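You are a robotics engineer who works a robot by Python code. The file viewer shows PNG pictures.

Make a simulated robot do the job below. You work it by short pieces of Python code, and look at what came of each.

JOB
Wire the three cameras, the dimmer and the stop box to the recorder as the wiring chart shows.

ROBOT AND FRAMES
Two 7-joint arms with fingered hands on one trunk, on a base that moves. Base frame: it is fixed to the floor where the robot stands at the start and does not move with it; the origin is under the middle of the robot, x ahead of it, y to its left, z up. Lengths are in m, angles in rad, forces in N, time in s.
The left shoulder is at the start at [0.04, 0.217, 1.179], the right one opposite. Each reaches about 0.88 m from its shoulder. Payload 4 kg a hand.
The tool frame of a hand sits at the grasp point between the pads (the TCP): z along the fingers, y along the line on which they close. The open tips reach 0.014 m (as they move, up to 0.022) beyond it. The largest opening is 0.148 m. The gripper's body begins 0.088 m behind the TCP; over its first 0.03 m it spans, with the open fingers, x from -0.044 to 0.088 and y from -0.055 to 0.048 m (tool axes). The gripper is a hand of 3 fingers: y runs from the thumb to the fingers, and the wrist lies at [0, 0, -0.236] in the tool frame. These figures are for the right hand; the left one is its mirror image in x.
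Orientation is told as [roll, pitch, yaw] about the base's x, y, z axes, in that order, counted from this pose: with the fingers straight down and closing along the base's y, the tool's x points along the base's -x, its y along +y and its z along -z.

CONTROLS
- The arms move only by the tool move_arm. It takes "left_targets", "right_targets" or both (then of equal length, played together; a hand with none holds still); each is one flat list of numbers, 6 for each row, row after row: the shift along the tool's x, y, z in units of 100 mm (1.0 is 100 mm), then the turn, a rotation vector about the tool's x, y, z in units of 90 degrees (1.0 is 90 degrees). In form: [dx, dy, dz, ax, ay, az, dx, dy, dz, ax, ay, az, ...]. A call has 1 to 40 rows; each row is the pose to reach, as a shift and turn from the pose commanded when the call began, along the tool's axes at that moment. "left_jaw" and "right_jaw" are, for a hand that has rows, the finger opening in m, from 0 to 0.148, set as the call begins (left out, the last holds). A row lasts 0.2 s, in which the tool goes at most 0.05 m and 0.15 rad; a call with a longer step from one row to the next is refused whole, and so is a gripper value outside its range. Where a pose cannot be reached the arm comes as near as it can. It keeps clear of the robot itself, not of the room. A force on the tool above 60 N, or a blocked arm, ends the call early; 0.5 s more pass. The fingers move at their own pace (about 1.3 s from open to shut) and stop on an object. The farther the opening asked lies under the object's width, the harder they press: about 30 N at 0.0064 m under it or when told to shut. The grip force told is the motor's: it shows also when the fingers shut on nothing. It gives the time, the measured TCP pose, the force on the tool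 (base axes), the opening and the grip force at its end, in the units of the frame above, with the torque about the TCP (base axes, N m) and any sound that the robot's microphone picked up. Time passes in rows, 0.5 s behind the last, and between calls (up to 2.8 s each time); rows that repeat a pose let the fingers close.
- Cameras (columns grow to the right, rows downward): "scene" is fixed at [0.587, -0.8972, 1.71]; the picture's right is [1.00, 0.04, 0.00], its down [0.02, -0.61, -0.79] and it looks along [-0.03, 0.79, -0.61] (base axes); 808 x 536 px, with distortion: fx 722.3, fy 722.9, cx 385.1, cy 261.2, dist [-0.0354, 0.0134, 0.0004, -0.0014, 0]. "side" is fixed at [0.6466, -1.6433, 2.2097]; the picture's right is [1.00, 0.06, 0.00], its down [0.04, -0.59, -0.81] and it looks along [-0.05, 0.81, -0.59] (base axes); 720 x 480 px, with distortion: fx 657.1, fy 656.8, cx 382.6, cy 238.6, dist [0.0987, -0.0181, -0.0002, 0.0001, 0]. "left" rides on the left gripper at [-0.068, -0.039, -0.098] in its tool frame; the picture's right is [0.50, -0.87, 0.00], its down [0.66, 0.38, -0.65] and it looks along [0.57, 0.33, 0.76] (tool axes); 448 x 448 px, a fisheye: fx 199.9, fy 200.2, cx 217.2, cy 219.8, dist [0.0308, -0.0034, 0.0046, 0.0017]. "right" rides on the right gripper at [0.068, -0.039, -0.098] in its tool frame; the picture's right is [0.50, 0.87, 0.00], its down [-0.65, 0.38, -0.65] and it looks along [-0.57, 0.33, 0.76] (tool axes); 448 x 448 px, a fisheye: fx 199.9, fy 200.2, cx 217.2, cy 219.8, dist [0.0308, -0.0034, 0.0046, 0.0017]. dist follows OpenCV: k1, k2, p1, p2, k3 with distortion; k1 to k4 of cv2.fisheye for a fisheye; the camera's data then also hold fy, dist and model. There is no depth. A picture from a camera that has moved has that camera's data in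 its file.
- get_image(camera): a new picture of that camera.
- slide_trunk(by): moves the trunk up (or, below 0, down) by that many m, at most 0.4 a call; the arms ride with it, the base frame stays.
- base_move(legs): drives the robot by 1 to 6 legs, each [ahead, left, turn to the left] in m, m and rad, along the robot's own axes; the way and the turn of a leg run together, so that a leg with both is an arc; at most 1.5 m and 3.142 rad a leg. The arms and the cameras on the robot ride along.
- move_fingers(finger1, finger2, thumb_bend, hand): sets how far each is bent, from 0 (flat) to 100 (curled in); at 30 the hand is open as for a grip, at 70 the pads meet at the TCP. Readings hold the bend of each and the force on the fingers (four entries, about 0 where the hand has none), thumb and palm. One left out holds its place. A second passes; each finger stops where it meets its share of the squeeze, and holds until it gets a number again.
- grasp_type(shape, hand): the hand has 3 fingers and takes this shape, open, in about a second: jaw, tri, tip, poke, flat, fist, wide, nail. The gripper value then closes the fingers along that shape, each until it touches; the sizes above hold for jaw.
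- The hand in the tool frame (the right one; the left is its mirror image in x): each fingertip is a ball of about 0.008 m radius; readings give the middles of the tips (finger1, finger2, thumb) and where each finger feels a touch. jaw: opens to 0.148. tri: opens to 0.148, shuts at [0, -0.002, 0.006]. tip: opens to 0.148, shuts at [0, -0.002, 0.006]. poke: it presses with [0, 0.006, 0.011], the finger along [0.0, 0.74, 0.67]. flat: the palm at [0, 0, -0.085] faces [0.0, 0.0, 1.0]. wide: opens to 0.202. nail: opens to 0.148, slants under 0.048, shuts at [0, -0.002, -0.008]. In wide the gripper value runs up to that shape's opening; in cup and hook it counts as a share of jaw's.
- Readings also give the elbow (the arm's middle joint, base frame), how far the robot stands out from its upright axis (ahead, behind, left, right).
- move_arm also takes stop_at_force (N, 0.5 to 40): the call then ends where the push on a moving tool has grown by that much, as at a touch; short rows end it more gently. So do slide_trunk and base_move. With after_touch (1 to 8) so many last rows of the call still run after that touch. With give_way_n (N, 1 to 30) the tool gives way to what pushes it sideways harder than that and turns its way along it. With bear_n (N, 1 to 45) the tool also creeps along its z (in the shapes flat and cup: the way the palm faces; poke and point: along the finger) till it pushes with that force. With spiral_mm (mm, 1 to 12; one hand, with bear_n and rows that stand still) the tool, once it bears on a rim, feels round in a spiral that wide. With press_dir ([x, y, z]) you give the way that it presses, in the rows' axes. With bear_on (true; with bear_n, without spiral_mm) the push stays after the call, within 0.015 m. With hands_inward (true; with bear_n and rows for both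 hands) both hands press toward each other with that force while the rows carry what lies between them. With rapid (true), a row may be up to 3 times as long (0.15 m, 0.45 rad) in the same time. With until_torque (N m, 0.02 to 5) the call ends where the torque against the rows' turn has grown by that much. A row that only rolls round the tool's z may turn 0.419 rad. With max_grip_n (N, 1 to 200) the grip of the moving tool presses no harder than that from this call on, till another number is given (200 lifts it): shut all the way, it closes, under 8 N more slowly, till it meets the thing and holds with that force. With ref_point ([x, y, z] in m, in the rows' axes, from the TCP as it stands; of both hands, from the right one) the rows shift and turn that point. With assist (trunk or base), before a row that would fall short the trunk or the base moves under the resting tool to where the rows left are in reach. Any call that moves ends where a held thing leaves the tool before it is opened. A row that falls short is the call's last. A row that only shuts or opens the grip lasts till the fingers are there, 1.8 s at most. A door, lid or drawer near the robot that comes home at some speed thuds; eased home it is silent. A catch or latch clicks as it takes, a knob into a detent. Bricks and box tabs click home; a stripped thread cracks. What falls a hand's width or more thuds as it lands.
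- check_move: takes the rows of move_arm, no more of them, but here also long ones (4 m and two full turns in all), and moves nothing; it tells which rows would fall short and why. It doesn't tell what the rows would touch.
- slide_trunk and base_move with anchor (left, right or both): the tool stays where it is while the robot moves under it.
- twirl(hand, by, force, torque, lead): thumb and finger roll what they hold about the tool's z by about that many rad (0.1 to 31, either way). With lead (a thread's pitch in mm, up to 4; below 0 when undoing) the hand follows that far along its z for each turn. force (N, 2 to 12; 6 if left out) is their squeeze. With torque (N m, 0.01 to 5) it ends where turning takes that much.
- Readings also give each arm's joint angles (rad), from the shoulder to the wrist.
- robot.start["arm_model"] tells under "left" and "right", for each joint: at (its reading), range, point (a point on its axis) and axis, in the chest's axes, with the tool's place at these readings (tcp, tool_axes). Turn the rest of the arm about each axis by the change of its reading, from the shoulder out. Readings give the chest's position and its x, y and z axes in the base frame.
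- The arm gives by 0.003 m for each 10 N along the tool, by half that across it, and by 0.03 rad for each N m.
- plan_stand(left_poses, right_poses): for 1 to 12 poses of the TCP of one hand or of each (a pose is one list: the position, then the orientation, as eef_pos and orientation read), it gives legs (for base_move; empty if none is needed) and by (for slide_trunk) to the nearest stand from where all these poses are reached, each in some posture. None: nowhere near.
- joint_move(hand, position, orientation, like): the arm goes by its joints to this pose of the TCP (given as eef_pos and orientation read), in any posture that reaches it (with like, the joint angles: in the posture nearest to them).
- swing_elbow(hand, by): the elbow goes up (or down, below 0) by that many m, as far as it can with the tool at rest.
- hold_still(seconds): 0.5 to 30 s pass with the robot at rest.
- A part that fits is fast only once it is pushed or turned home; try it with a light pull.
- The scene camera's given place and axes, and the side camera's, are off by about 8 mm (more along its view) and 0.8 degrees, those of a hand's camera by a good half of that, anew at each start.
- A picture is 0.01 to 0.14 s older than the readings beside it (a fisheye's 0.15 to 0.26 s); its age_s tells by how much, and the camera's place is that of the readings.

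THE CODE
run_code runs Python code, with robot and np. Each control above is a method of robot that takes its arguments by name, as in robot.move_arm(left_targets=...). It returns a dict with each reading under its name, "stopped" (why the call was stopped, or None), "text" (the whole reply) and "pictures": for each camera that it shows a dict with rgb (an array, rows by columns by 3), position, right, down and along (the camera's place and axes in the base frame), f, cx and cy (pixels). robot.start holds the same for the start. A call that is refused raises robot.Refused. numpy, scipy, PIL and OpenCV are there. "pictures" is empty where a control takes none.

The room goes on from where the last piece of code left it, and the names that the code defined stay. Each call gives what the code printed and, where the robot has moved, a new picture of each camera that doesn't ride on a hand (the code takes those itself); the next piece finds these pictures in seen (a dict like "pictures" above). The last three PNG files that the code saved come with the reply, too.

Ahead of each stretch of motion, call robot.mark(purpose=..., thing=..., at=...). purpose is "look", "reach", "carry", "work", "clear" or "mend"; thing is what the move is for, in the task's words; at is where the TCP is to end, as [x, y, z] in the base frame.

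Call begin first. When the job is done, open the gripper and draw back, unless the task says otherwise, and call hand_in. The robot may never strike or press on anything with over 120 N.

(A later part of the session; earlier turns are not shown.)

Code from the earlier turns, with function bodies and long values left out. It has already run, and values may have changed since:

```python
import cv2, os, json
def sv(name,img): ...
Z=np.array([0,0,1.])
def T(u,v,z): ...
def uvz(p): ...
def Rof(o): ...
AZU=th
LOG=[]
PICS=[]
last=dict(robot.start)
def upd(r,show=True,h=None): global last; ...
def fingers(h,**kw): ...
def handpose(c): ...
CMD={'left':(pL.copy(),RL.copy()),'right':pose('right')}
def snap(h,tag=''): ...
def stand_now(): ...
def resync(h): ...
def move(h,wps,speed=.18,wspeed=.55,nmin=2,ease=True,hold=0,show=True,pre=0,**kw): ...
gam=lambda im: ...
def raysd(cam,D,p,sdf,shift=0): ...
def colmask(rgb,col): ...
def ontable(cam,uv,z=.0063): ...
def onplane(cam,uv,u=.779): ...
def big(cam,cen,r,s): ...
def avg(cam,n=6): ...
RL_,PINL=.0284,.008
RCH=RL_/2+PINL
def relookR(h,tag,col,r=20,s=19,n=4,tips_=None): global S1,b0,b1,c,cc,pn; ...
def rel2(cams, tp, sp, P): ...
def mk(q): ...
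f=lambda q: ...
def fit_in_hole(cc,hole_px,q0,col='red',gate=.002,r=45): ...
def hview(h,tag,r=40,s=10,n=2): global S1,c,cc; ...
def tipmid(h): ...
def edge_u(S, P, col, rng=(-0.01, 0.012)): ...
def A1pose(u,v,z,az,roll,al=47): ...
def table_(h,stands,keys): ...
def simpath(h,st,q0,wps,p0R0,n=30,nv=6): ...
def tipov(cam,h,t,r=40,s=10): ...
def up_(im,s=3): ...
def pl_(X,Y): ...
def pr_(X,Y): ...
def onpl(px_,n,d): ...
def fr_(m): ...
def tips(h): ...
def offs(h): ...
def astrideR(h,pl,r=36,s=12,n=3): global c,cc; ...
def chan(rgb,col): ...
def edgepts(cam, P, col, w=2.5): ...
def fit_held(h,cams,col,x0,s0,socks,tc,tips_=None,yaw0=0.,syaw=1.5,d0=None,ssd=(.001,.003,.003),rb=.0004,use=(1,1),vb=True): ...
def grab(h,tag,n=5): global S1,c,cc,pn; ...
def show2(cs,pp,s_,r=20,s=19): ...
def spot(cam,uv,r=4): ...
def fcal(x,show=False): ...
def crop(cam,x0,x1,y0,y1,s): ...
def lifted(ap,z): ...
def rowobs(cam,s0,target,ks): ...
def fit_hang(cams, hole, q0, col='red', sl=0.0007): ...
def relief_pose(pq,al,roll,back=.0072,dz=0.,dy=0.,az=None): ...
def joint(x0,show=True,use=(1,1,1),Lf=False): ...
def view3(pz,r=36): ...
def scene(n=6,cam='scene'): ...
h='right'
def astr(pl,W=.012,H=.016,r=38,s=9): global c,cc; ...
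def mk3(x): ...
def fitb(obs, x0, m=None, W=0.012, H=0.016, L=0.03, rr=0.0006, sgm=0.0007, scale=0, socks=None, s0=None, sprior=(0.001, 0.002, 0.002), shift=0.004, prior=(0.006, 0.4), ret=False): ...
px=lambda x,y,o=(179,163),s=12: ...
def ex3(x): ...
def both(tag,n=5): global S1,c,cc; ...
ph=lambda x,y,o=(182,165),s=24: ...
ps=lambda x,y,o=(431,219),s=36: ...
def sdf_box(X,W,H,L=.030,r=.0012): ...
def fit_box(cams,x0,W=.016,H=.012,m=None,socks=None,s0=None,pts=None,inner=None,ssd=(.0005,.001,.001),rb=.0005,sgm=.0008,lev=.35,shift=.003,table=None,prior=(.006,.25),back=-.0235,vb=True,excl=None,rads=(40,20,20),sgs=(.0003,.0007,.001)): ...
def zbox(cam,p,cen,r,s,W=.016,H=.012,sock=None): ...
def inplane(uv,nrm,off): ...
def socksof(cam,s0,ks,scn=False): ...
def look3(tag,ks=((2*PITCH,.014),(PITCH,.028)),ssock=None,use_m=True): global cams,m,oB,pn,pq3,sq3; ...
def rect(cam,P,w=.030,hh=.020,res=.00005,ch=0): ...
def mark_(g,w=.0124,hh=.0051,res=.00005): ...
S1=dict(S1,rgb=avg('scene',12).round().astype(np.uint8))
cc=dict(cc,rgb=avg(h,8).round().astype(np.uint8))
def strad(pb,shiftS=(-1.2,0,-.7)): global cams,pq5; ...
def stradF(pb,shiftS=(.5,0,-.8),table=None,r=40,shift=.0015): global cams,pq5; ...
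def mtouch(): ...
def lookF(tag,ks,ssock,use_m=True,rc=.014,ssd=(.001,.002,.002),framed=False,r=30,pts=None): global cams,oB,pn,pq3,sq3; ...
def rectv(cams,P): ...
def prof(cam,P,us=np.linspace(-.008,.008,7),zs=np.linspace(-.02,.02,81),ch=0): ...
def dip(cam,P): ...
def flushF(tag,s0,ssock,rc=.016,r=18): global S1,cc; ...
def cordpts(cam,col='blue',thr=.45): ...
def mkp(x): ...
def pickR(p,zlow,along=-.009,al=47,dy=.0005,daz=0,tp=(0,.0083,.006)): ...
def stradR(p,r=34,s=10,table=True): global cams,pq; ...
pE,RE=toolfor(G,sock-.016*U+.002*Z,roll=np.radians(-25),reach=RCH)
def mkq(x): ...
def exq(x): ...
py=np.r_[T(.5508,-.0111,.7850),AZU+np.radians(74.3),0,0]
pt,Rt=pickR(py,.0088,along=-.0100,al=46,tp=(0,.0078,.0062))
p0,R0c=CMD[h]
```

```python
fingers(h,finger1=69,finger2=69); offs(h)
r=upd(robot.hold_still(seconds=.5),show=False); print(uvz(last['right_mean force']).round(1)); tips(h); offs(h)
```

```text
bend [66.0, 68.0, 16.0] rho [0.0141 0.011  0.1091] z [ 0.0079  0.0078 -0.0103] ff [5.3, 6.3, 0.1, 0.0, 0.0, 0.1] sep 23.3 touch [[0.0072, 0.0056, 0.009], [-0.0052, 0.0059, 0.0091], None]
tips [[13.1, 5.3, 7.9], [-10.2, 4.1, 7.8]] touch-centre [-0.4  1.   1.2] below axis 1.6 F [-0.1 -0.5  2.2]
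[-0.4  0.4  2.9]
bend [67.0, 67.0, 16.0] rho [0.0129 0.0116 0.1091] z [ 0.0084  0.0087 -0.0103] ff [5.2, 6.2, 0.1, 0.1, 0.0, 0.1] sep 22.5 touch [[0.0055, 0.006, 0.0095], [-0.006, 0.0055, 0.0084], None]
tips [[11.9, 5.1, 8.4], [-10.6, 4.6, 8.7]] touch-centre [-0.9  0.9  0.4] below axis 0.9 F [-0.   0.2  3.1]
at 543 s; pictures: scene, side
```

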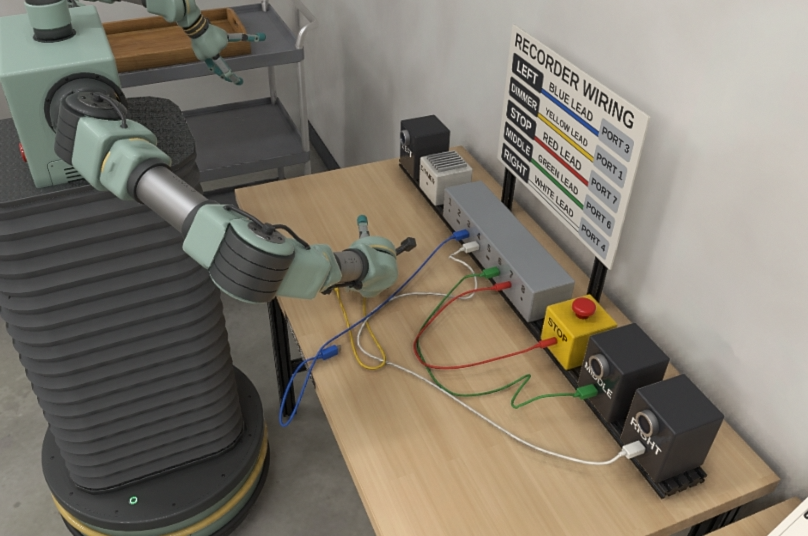

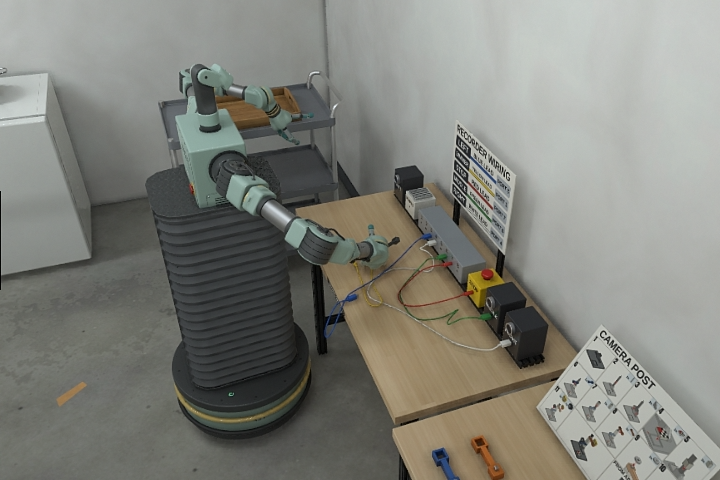

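```python
resync(h); stradR(py,table=False)
```

```text
centre [ 0.5503 -0.0175  0.789 ] az 79.1 pitch -0.4 rad 6.30 L 28.4 pts [128] rms 0.41 sd [0.7 0.4 1. ] [1.4 2.2] shift []
crop origin 193 176 scale 10 size 680 
crop origin 193 176 scale 10 size 680 
tips in plug frame [[-0.8, -10.0, 0.9], [1.6, 12.4, 1.1]]
at 543 s; pictures: a.png
```

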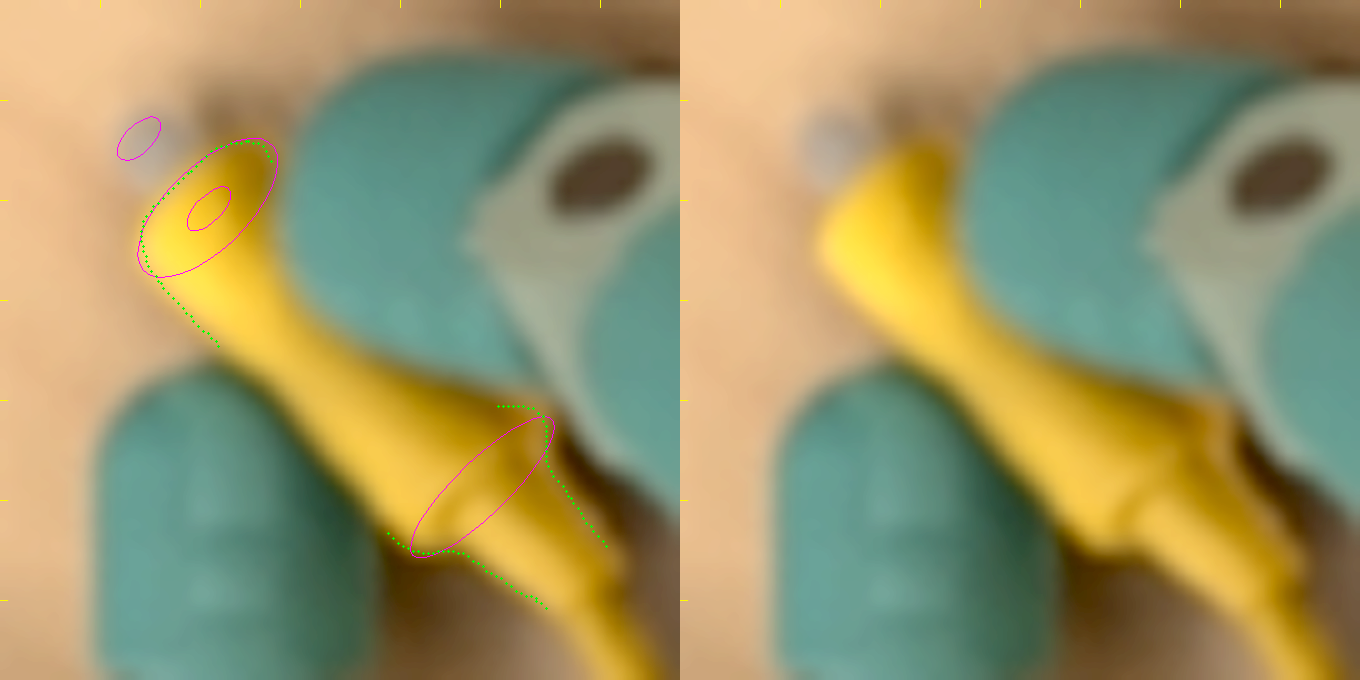

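```python
p0,R0c=CMD[h]
robot.mark(purpose='carry',thing='yellow lead plug to port 1',at=[float(a) for a in pE])
r=move(h,[(p0+T(.001,.001,.006),R0c),(p0+T(.004,.005,.022),R0c)],speed=.025,hold=2); tips(h); offs(h); print(uvz(last['right_mean force']).round(1))
```

```text
t 543.9 right uvz [ 0.5515 -0.0153  0.8121] F [0.2 0.4 0.6] w 0.1006 gf 0.1 q [ 1.23  1.18 -1.78  1.68 -1.04  0.71 -1.53]
STOPPED: stopped in row 5 (right hand): the held thing left the tool; the commanded pose is now the measured one
  rows 7 err mm [-0.4 -0.9 -9.4] rot [ 0.    -0.002 -0.001]
bend [69.0, 69.0, 16.0] rho [0.0102 0.0085 0.1091] z [ 0.006   0.0061 -0.0103] ff [0.0, 0.0, 0.1, 0.0, 0.0, 0.0] sep 16.3 touch None
touch [None, None]
[-0.4  0.4  2.9]
at 544 s; pictures: scene, side
```

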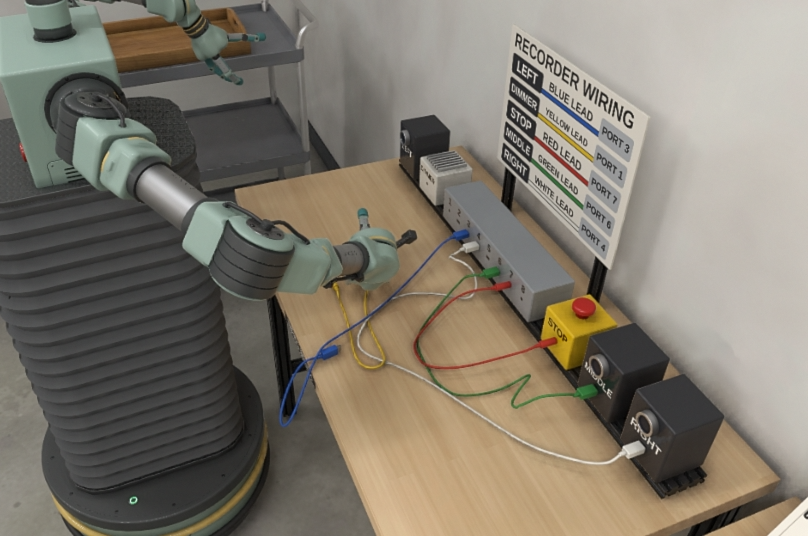

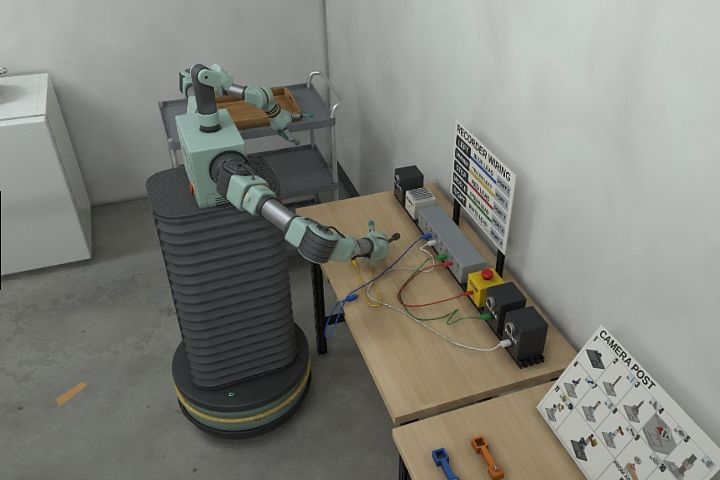

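```python
n=0
for i,L in enumerate(LOG):
    t=L.get('clock',0)
    if 330<t<445 or t>526:
        ft=L.get('right_fingertips'); ff=L.get('right_finger forces')
        if ff and max(ff[:2])>1:
            tc=L.get('right_touch'); R=Rof(L['right_orientation']); p=np.array(L['right_eef_pos']); tm=p+R@np.mean(ft[:2],0)
            al=np.degrees(np.arccos(-R[2,2]))
            print(t,L['right_bend'][:2],ff[:2],'tipmid',uvz(tm).round(4),'al %.0f'%al,'tips',(np.array(ft[:2])*1e3).round(1).tolist(),'touch',None if not tc else [None if a is None else (np.array(a)*1e3).round(1).tolist() for a in tc[:2]],'F',uvz(L['right_contact_force']).round(1))
```

```text
404.8 [66.0, 67.0] [5.2, 4.2] tipmid [0.5723 0.0431 0.7896] al 48 tips [[13.1, 6.0, 7.5], [-10.9, 5.8, 8.0]] touch [[7.5, 6.7, 10.7], [-6.0, 5.4, 8.5]] F [0.8 0.5 0.6]
408.8 [67.0, 66.0] [5.9, 5.8] tipmid [ 0.7251 -0.1817  0.8363] al 54 tips [[11.4, 6.0, 6.9], [-11.2, 7.9, 7.6]] touch [[5.6, 6.8, 7.6], [-7.2, 9.4, 8.6]] F [-0.2 -0.4  0. ]
410.3 [67.0, 66.0] [5.9, 5.7] tipmid [ 0.7429 -0.1817  0.8374] al 49 tips [[11.4, 6.0, 6.9], [-11.2, 7.9, 7.6]] touch [[5.0, 6.7, 8.2], [-7.4, 9.1, 8.6]] F [-0.  -0.5  0.2]
416.6 [66.0, 66.0] [0.9, 1.8] tipmid [ 0.7447 -0.1749  0.7894] al 48 tips [[12.5, 8.0, 6.3], [-13.3, 7.2, 6.8]] touch [[7.2, 8.9, 7.4], [-11.8, 11.8, 10.5]] F [ 1.2 -0.7  2.4]
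418.7 [65.0, 67.0] [6.7, 5.8] tipmid [ 0.7467 -0.1751  0.7893] al 48 tips [[13.2, 7.3, 9.1], [-11.4, 6.1, 8.5]] touch [[6.9, 8.5, 11.6], [-4.8, 7.9, 9.9]] F [0.3 0.5 1.7]
421.0 [65.0, 67.0] [5.5, 5.8] tipmid [ 0.731  -0.1778  0.8372] al 49 tips [[13.2, 7.3, 9.1], [-11.4, 6.1, 8.5]] touch [[7.7, 8.1, 10.7], [-4.9, 8.2, 8.7]] F [-0.7 -0.4 -0.6]
422.5 [65.0, 67.0] [5.4, 5.7] tipmid [ 0.7441 -0.1786  0.8365] al 48 tips [[13.2, 7.3, 9.1], [-11.4, 6.1, 8.5]] touch [[6.1, 8.2, 9.9], [-5.0, 8.5, 8.9]] F [-0.6  0.1 -0.2]
423.7 [65.0, 67.0] [5.3, 5.7] tipmid [ 0.7463 -0.1801  0.8367] al 48 tips [[13.2, 7.3, 9.1], [-11.4, 6.1, 8.5]] touch [[7.7, 8.3, 10.7], [-5.2, 7.5, 7.9]] F [ 0.6 -0.7  0.1]
425.2 [65.0, 67.0] [6.2, 5.8] tipmid [ 0.7484 -0.1789  0.8384] al 48 tips [[11.7, 8.0, 9.9], [-9.7, 7.9, 7.1]] touch [[7.4, 9.4, 10.1], [-4.6, 10.5, 9.2]] F [-3.7 -1.1  0.4]
433.8 [69.0, 69.0] [5.4, 5.3] tipmid [ 0.7388 -0.1835  0.8173] al 66 tips [[8.8, 3.6, 6.0], [-9.0, 4.3, 5.5]] touch [[3.7, 0.1, 6.6], [-3.7, 2.1, 6.3]] F [-3.  -0.3  0.9]
436.0 [69.0, 69.0] [7.6, 6.7] tipmid [ 0.7366 -0.1788  0.8339] al 47 tips [[9.1, 4.9, 5.3], [-9.3, 4.4, 6.3]] touch [[4.3, 1.4, 7.0], [-2.8, 2.6, 7.0]] F [-2.4 -1.2 -0.8]
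437.9 [67.0, 68.0] [9.7, 7.9] tipmid [ 0.7392 -0.1779  0.832 ] al 47 tips [[10.3, 8.3, 6.7], [-7.9, 6.9, 7.0]] touch [[6.3, 6.0, 7.3], [-3.0, 5.0, 7.3]] F [-10.5  -1.4  -0.7]
440.6 [65.0, 66.0] [11.3, 12.3] tipmid [ 0.7453 -0.1812  0.8333] al 46 tips [[9.9, 15.2, 7.2], [-7.3, 14.5, 6.3]] touch [[6.1, 12.1, 8.7], [-5.7, 12.0, 8.9]] F [-21.1   0.5   0.7]
443.0 [70.0, 71.0] [2.1, 1.3] tipmid [ 0.7384 -0.1796  0.83  ] al 47 tips [[7.5, 4.9, 5.9], [-4.8, 3.8, 4.8]] touch [[3.7, -0.6, 2.6], [-0.4, -0.2, 2.5]] F [-1.6 -0.4 -1.8]
527.7 [66.0, 67.0] [4.1, 3.9] tipmid [ 0.5481 -0.0199  0.7926] al 47 tips [[11.6, 5.3, 8.2], [-10.6, 5.1, 7.9]] touch [[6.9, 6.8, 10.5], [-5.0, 7.4, 9.6]] F [ 0.3 -1.6  1.2]
528.2 [68.0, 65.0] [5.4, 4.8] tipmid [ 0.5457 -0.0186  0.7908] al 47 tips [[10.6, 6.0, 7.0], [-14.1, 8.2, 8.0]] touch [[4.0, 7.5, 7.6], [-7.1, 8.5, 9.3]] F [0.8 0.2 1.3]
532.6 [66.0, 66.0] [2.1, 1.5] tipmid [ 0.5488 -0.0201  0.7884] al 46 tips [[12.6, 8.5, 5.8], [-14.0, 8.7, 4.9]] touch [[8.6, 11.1, 12.9], [-12.0, 13.3, 10.6]] F [0.4 0.2 2.4]
533.8 [66.0, 65.0] [1.1, 2.1] tipmid [ 0.5474 -0.0202  0.7881] al 46 tips [[11.9, 7.9, 6.1], [-15.0, 10.0, 5.3]] touch [[7.2, 9.5, 11.4], [-12.1, 13.8, 12.1]] F [0.2 0.1 2.4]
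541.9 [66.0, 68.0] [5.3, 6.3] tipmid [ 0.5512 -0.0169  0.7902] al 46 tips [[13.1, 5.3, 7.9], [-10.2, 4.1, 7.8]] touch [[7.2, 5.6, 9.0], [-5.2, 5.9, 9.1]] F [-0.1 -0.5  2.2]
542.5 [67.0, 67.0] [5.2, 6.2] tipmid [ 0.5507 -0.0161  0.7899] al 46 tips [[11.9, 5.1, 8.4], [-10.6, 4.6, 8.7]] touch [[5.5, 6.0, 9.5], [-6.0, 5.5, 8.4]] F [-0.   0.2  3.1]
at 544 s; pictures: none, as the robot has not moved
```

```python
robot.mark(purpose='mend',thing='yellow lead plug, new grip',at=[float(a) for a in pt])
fingers(h,finger1=65.6,finger2=65.6); print(last['right_fingertips'])
```

```text
bend [65.0, 65.0, 16.0] rho [0.0183 0.0175 0.1091] z [ 0.0065  0.0054 -0.0103] ff [0.1, 0.1, 0.1, 0.0, 0.0, 0.0] sep 30.4 touch None
[[0.0157, 0.0094, 0.0065], [-0.0147, 0.0095, 0.0054], [0.0001, -0.1091, -0.0103]]
at 545 s; pictures: scene, side
```

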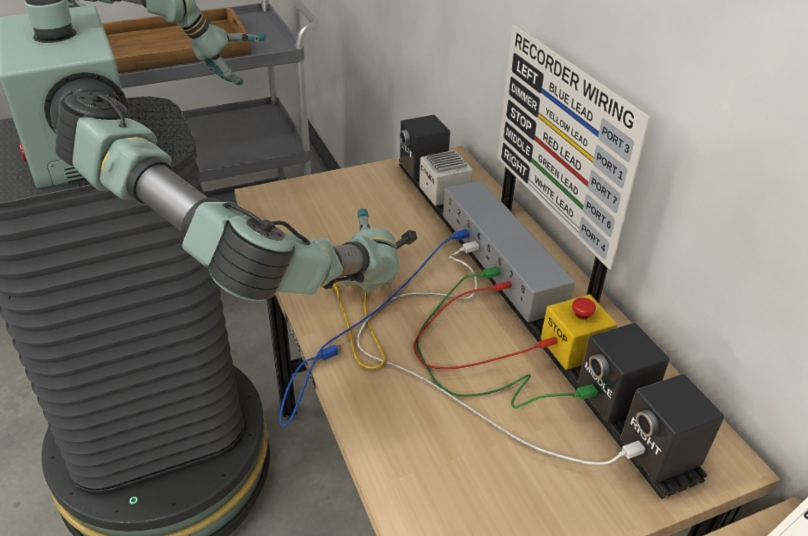

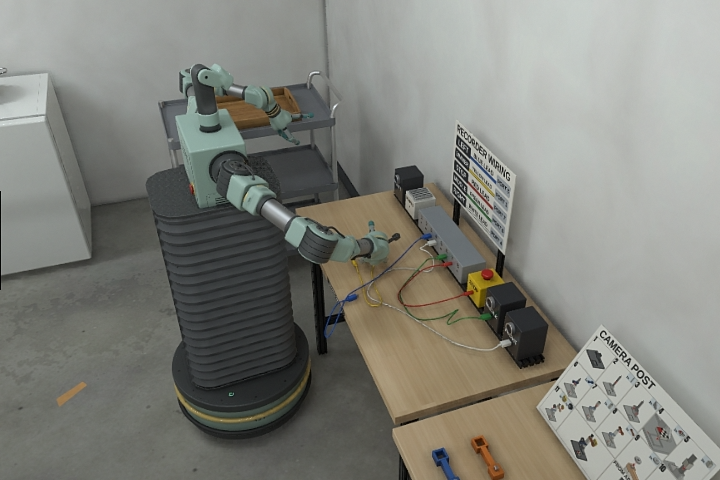

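```python
resync(h); stradR(np.r_[T(.5495,-.014,.7855),AZU+np.radians(77),0,0],r=40,s=8)
sv('b.png',cv2.resize(cc['rgb'],None,fx=2,fy=2,interpolation=cv2.INTER_CUBIC))
```

```text
centre [ 0.5536 -0.0161  0.7873] az 76.3 pitch -0.2 rad 6.30 L 28.4 pts [137] rms 0.46 sd [0.9 0.4 1.3] [0.8 1.1] shift []
crop origin 201 168 scale 8 size 640 
crop origin 201 168 scale 8 size 640 
tips in plug frame [[-2.7, -12.7, 13.6], [-2.5, 17.7, 14.3]]
at 545 s; pictures: a.png, b.png
```

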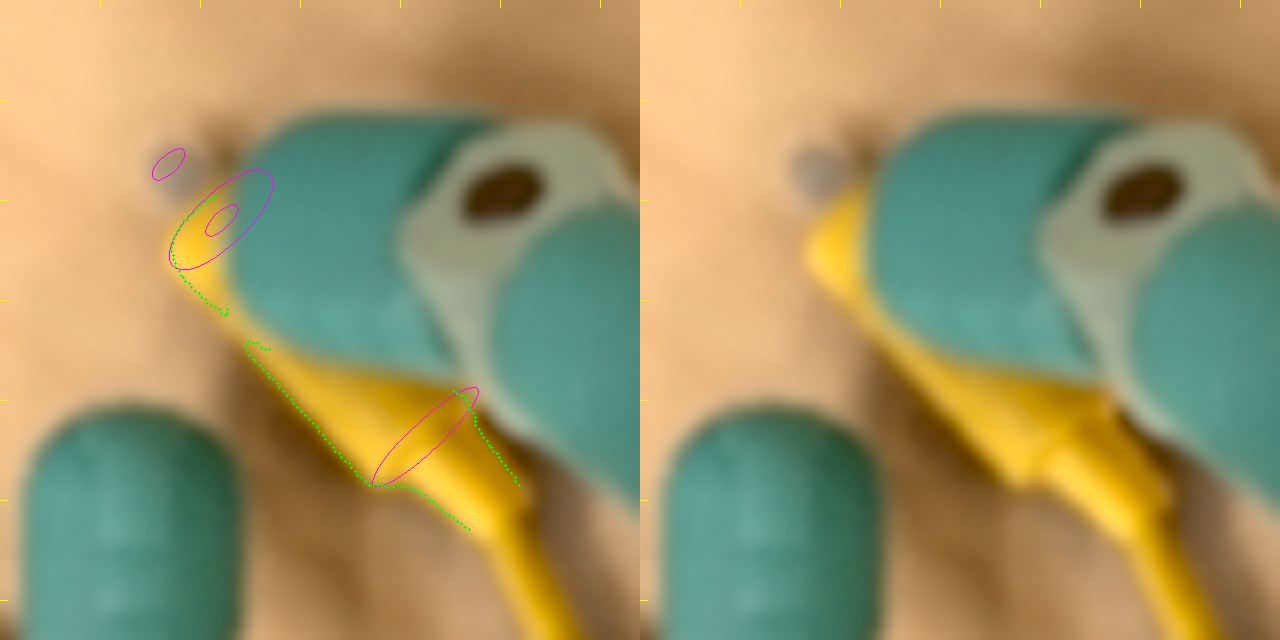

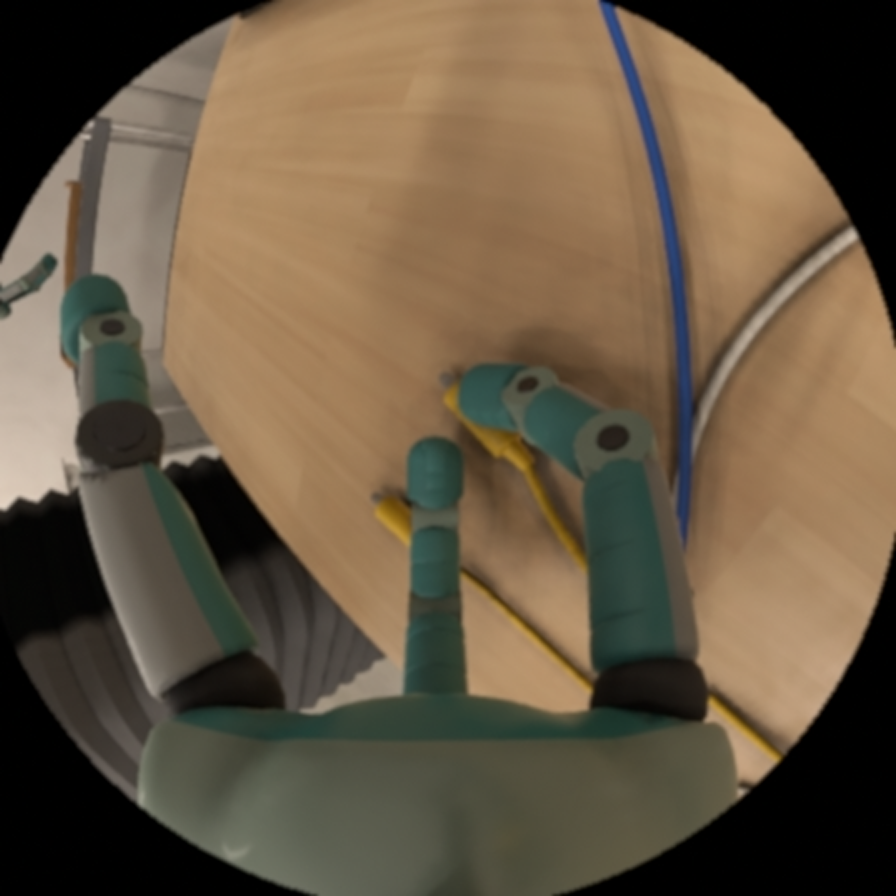

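```python
py=np.r_[T(.5526,-.0155,.7855),AZU+np.radians(76.3),0,0]
pt,Rt=pickR(py,.0110,along=-.0085,al=56,tp=(0,.0078,.0062),dy=.0006)
st=stand_now(); q0=np.array(last['right_joint angles']); w=[(pt+Z*.011,Rt),(pt,Rt)]; simpath(h,st,q0,w,CMD[h])
print('palm low',uvz(pt+Rt@np.array([0,.048,-.088])))
fingers(h,finger1=66,finger2=66)
r=move(h,w,speed=.02,wspeed=.3,hold=4,max_grip_n=5); print(uvz(last['right_mean force']).round(1),uvz(last['right_torque']).round(3)); tips(h)
```

```text
end [ 0.96  1.16 -1.53  1.51 -0.78  0.87 -1.97] sign [1 1 1 1 1 1] step 0.02 min|q6| [0.71 0.72 0.71 0.72 0.72 0.71] margin [0.8  0.81 0.75 0.8  0.8  0.6 ] err 0.0000 T 0.4
palm low [ 0.5262 -0.1213  0.809 ]
bend [66.0, 66.0, 16.0] rho [0.015  0.0145 0.1091] z [ 0.0064  0.0065 -0.0103] ff [0.0, 0.0, 0.0, 0.0, 0.0, 0.1] sep 25.0 touch None
t 547.9 right uvz [ 0.5508 -0.0241  0.802 ] F [-0.1 -0.3  0.1] w 0.1049 gf 0.1 q [ 1.    1.16 -1.59  1.51 -0.74  0.85 -1.99]
  rows 10 err mm [1.  0.3 2.4] rot [-0.001 -0.    -0.004]
[ 0.1  0.2 -0. ] [0.004 0.009 0.   ]
bend [66.0, 66.0, 19.0] rho [0.015  0.0161 0.1101] z [ 0.0064  0.0057 -0.0111] ff [0.2, 0.1, 0.1, 0.0, 0.0, 0.0] sep 26.7 touch None
at 548 s; pictures: scene, side
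```

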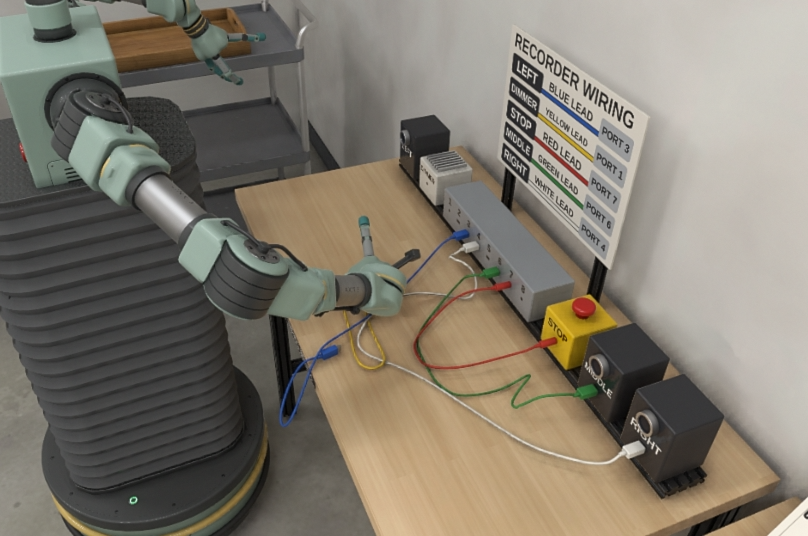

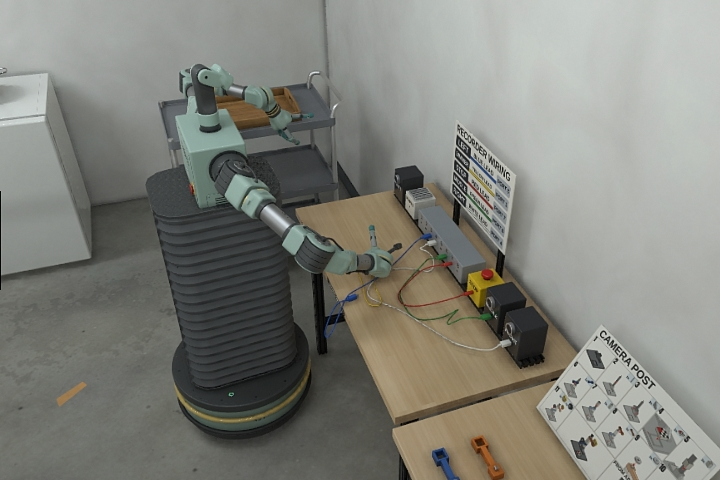

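```python
stradR(py)
```

```text
centre [ 0.5525 -0.0164  0.787 ] az 75.2 pitch 0.2 rad 6.30 L 28.4 pts [137] rms 0.31 sd [0.7 0.6 0.9] [0.9 1. ] shift []
crop origin 191 172 scale 10 size 680 
crop origin 191 172 scale 10 size 680 
tips in plug frame [[-7.6, -11.8, 2.0], [-8.0, 14.9, 3.4]]
at 548 s; pictures: a.png
```

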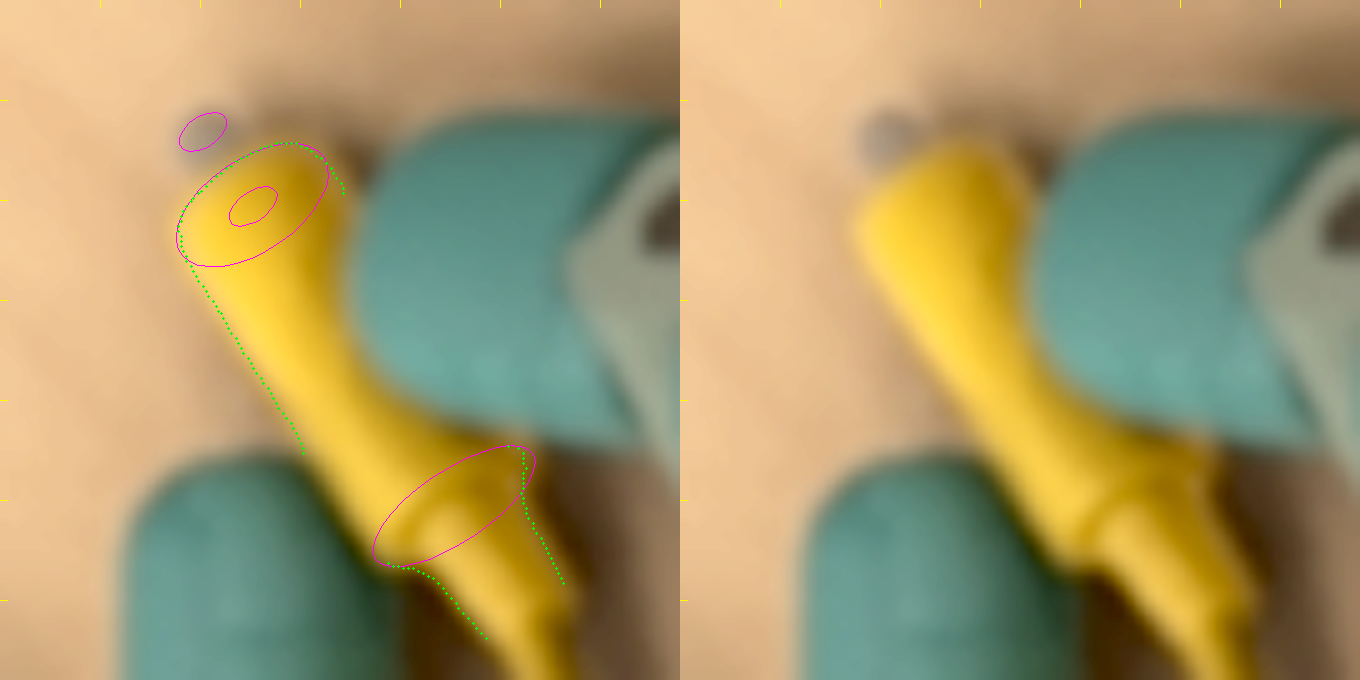

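```python
for c_ in PICS[-7:]:
    p_,R_=handpose(c_); print(c_['tag'],'cam-derived tip z %.4f'%(p_+R_@np.array([0,.0078,.0062]))[2],'reading %.4f'%(np.array(c_['tcp'])+np.array(c_['R'])@np.array([0,.0078,.0062]))[2],'cmd %.4f'%(c_['cmd'][0]+c_['cmd'][1]@np.array([0,.0078,.0062]))[2])
```

```text
p1 pre cam-derived tip z 0.8070 reading 0.8074 cmd 0.8074
strad cam-derived tip z 0.8070 reading 0.8074 cmd 0.8070
strad cam-derived tip z 0.8069 reading 0.8076 cmd 0.8070
strad cam-derived tip z 0.7881 reading 0.7884 cmd 0.7875
strad cam-derived tip z 0.7896 reading 0.7894 cmd 0.7896
strad cam-derived tip z 0.8022 reading 0.8020 cmd 0.8022
strad cam-derived tip z 0.7911 reading 0.7921 cmd 0.7897
at 548 s; pictures: none, as the robot has not moved
```

```python
p0,R0c=CMD[h]
r=move(h,[(p0-Z*.0018,R0c)],speed=.006,hold=3); print(uvz(last['right_mean force']).round(1)); tips(h)
c_=snap(h,'z'); p_,R_=handpose(c_); print('tip z %.4f'%(p_+R_@np.array([0,.0078,.0062]))[2])
```

```text
t 549.5 right uvz [ 0.5507 -0.0233  0.7977] F [-0.4  0.3 -0.6] w 0.1051 gf 0.3 q [ 1.    1.16 -1.59  1.5  -0.74  0.85 -1.99]
  rows 5 err mm [ 0.9  1.1 -0.1] rot [-0.002  0.002 -0.004]
[-0.5  0.2  0.4]
bend [65.0, 67.0, 19.0] rho [0.0172 0.014  0.1101] z [ 0.0065  0.0059 -0.0111] ff [0.5, 0.5, 0.1, 0.0, 0.0, 0.1] sep 27.2 touch [[0.0101, 0.0108, 0.0087], [-0.0049, 0.0092, 0.0072], None]
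tip z 0.7883
at 550 s; pictures: scene, side
```

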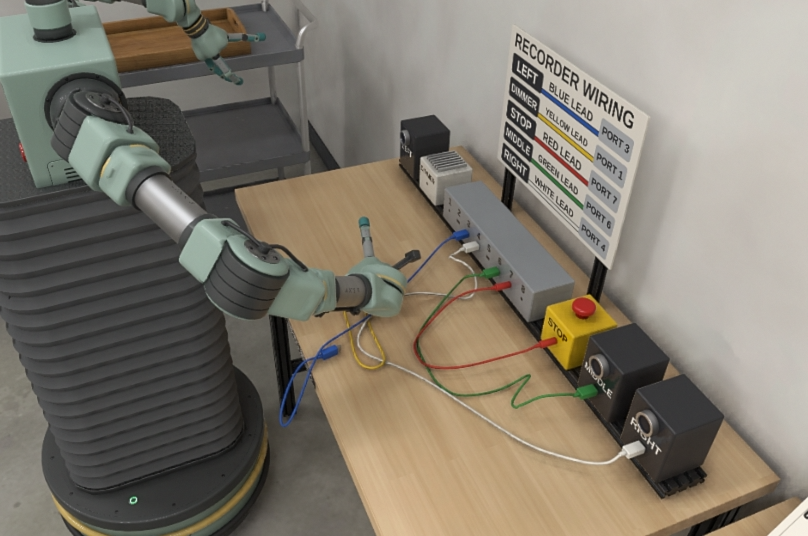

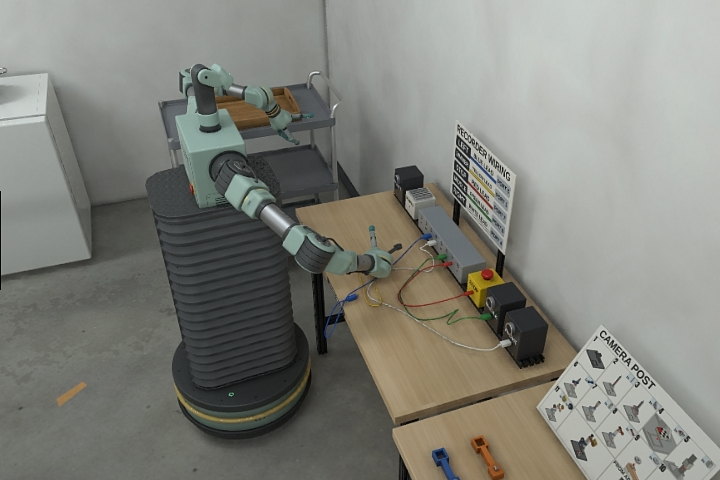

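```python
fingers(h,finger1=69,finger2=69); offs(h)
```

```text
bend [66.0, 66.0, 19.0] rho [0.0151 0.0129 0.1101] z [ 0.0063  0.0068 -0.0111] ff [1.6, 1.7, 0.1, 0.0, 0.0, 0.0] sep 24.4 touch [[0.0079, 0.0103, 0.0075], [-0.0062, 0.0082, 0.0068], None]
tips [[13.0, 7.7, 6.3], [-11.3, 6.2, 6.8]] touch-centre [0.  2.3 0.6] below axis 2.1 F [-0.4 -0.6  1.8]
at 551 s; pictures: scene, side
```

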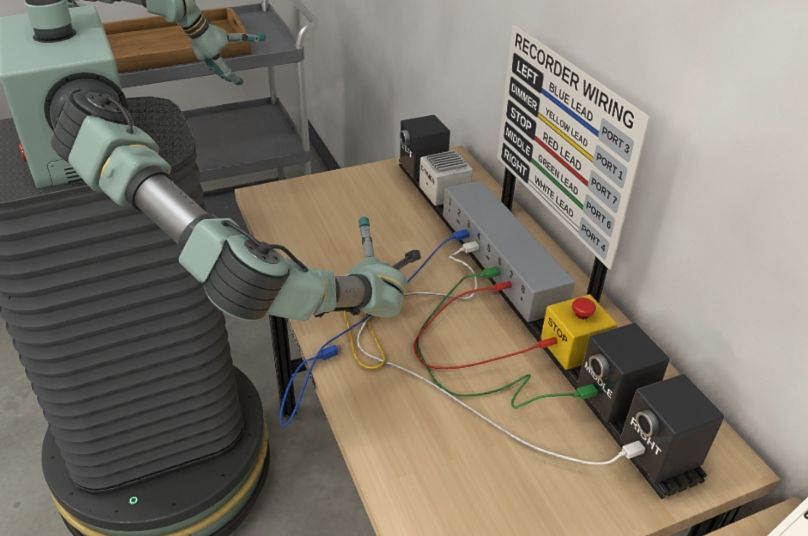

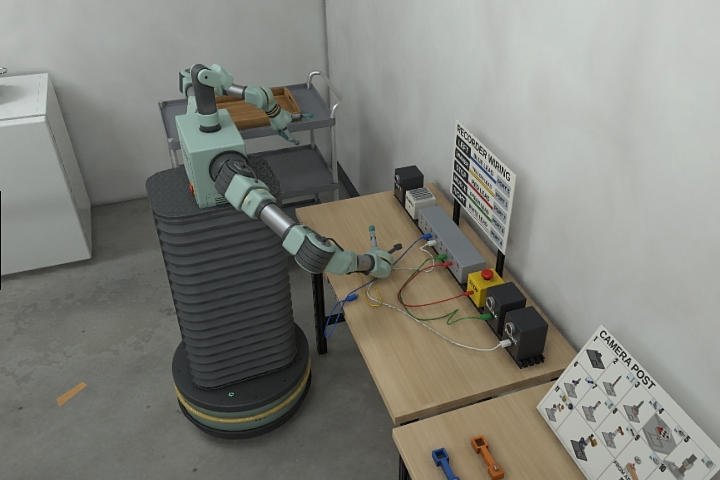

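```python
p0,R0c=CMD[h]
r=move(h,[(p0-Z*.0016,R0c)],speed=.006,hold=3); print(uvz(last['right_mean force']).round(1)); tips(h); offs(h)
c_=snap(h,'z'); p_,R_=handpose(c_); print('tip z %.4f'%(p_+R_@np.array([0,.0078,.0062]))[2])
```

```text
t 551.7 right uvz [ 0.5513 -0.0237  0.7971] F [-0.5 -1.4  3.9] w 0.1043 gf 2.9 q [ 1.    1.16 -1.58  1.5  -0.74  0.85 -2.  ]
  rows 5 err mm [1.4 0.6 0.9] rot [ 0.002 -0.001 -0.002]
[-0.8 -0.8  3.2]
bend [66.0, 66.0, 19.0] rho [0.0146 0.0129 0.1101] z [ 0.0063  0.0068 -0.0111] ff [2.8, 2.7, 0.0, 0.1, 0.1, 0.0] sep 24.3 touch [[0.0109, 0.0098, 0.0079], [-0.0071, 0.0082, 0.0084], None]
tips [[13.0, 6.7, 6.3], [-11.3, 6.2, 6.8]] touch-centre [1.  2.6 1.6] below axis 2.9 F [-0.5 -1.4  3.9]
tip z 0.7876
at 552 s; pictures: scene, side
```

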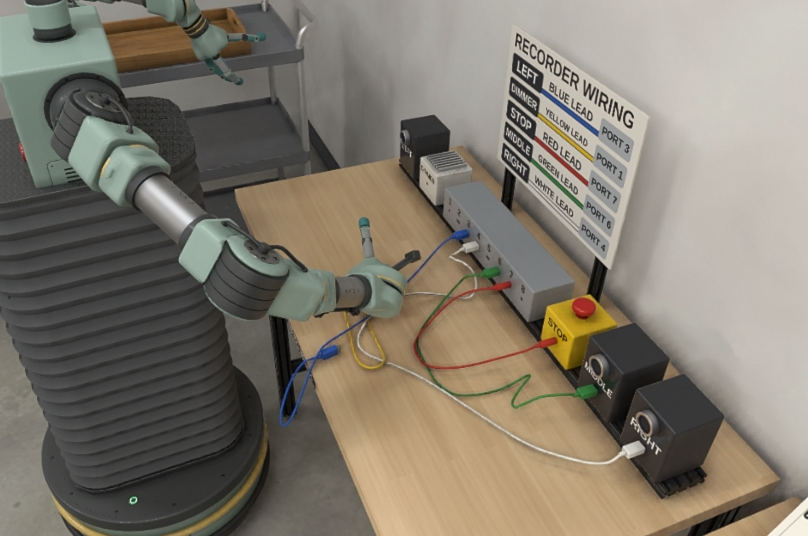

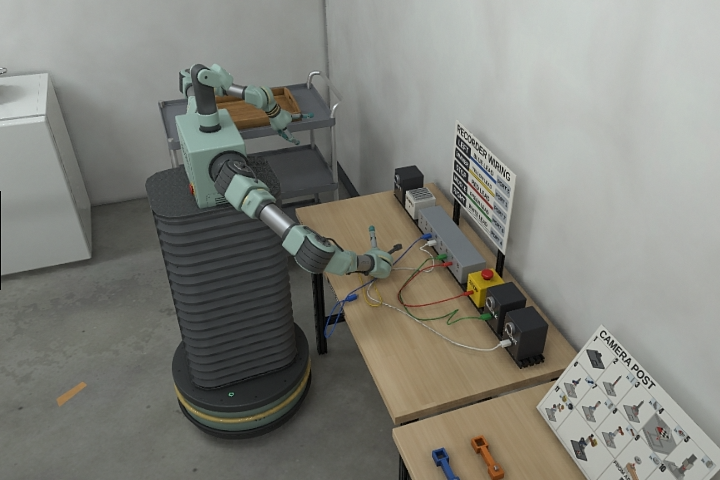

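```python
p0,R0c=CMD[h]
r=move(h,[(p0+Z*.008,R0c)],speed=.012,hold=2); print(uvz(last['right_mean force']).round(1)); tips(h); offs(h)
```

```text
t 553.0 right uvz [ 0.55   -0.0251  0.8051] F [ 0.2  0.1 -1.2] w 0.1054 gf 1.3 q [ 1.01  1.17 -1.59  1.52 -0.75  0.85 -1.97]
  rows 6 err mm [ 0.2 -0.8  0.9] rot [-0.     0.004 -0.001]
[-0.  -0.2 -0. ]
bend [65.0, 66.0, 19.0] rho [0.016  0.0148 0.1101] z [ 0.007   0.0079 -0.0111] ff [1.5, 1.6, 0.0, 0.0, 0.0, 0.0] sep 26.5 touch [[0.0068, 0.0088, 0.0085], [-0.0047, 0.0092, 0.0081], None]
tips [[14.0, 7.8, 7.0], [-12.5, 7.9, 7.9]] touch-centre [0.3 1.2 0.8] below axis 1.4 F [ 0.2  0.1 -1.2]
at 553 s; pictures: scene, side
```

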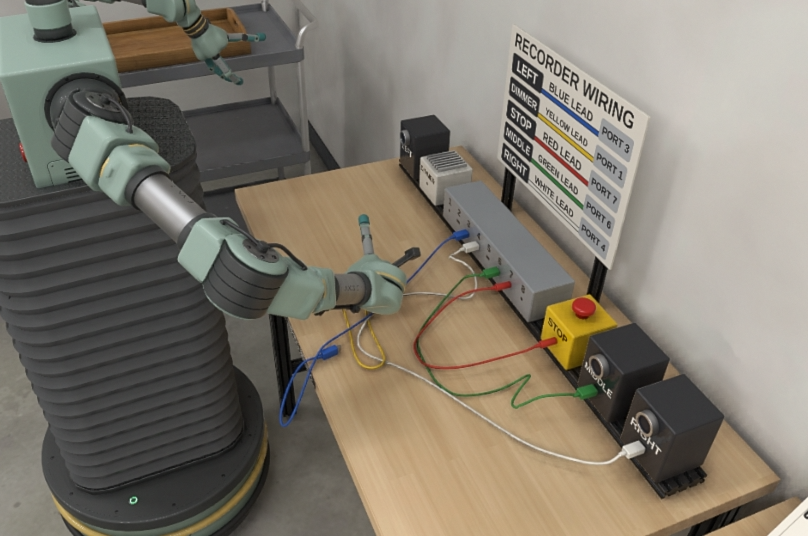

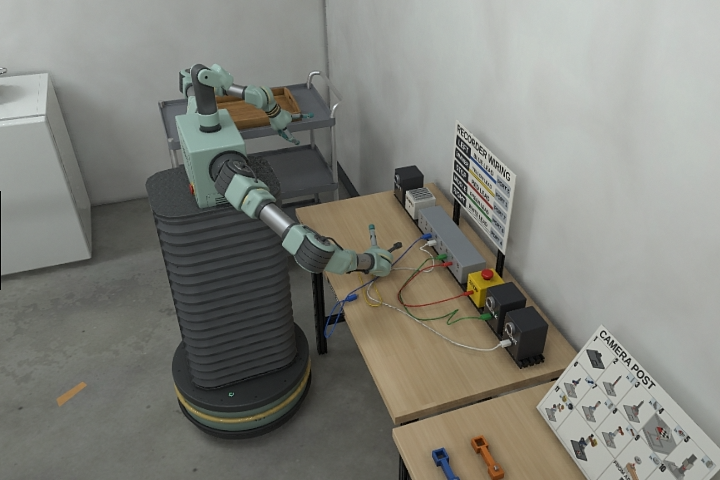

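```python
cprev=cc
if r['stopped']: resync(h)
both('lift',6)
sv('a.png',np.hstack([gam(cv2.resize(c_['rgb'][165:245,185:265],None,fx=8,fy=8,interpolation=cv2.INTER_CUBIC)) for c_ in(cprev,cc)]))
```

```text
at 553 s; pictures: a.png
```

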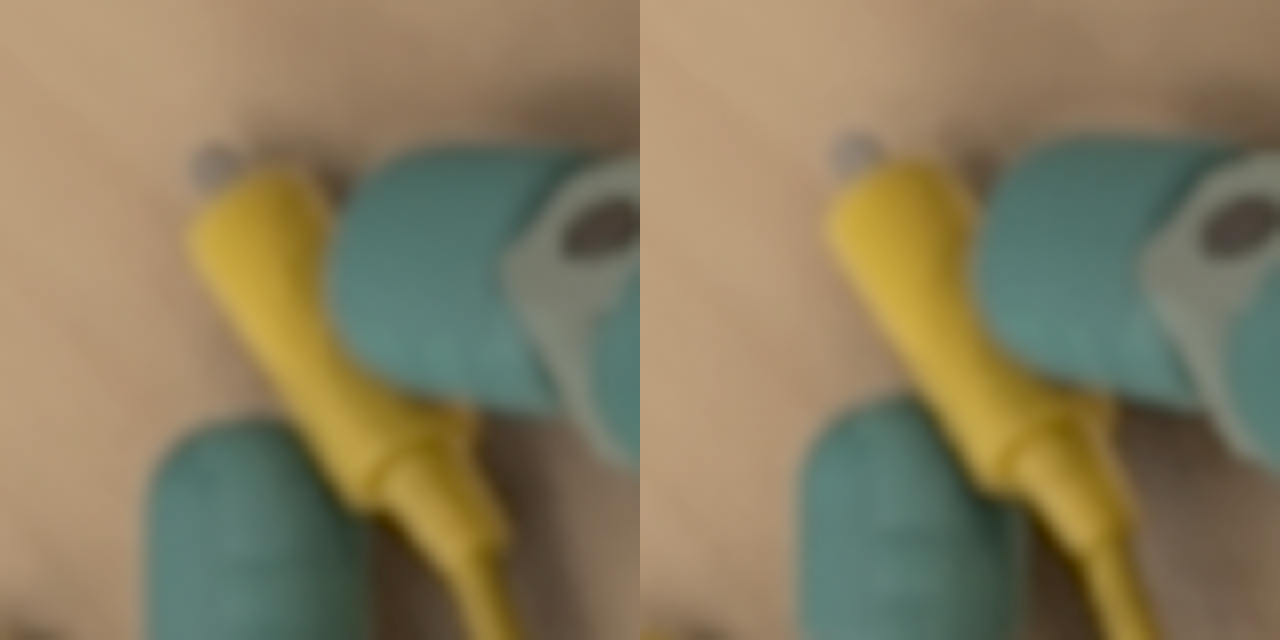

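```python
import inspect
print(h,st,stand_now(),py,uvz(py[:3]),RCH,PINL,RL_)
both('y2hold'); sv('a.png',cv2.resize(cc['rgb'],None,fx=2,fy=2,interpolation=cv2.INTER_CUBIC)); sv('b.png',cv2.resize(S1['rgb'],None,fx=1.6,fy=1.6,interpolation=cv2.INTER_CUBIC))
```

```text
right (-0.0351, 0.251, 0.454, 1.1777) (-0.0351, 0.251, 0.454, 1.1765) [0.5127 0.2067 0.7855 1.7429 0.     0.    ] [ 0.5526 -0.0155  0.7855] 0.0222 0.008 0.0284
at 553 s; pictures: a.png, b.png
```

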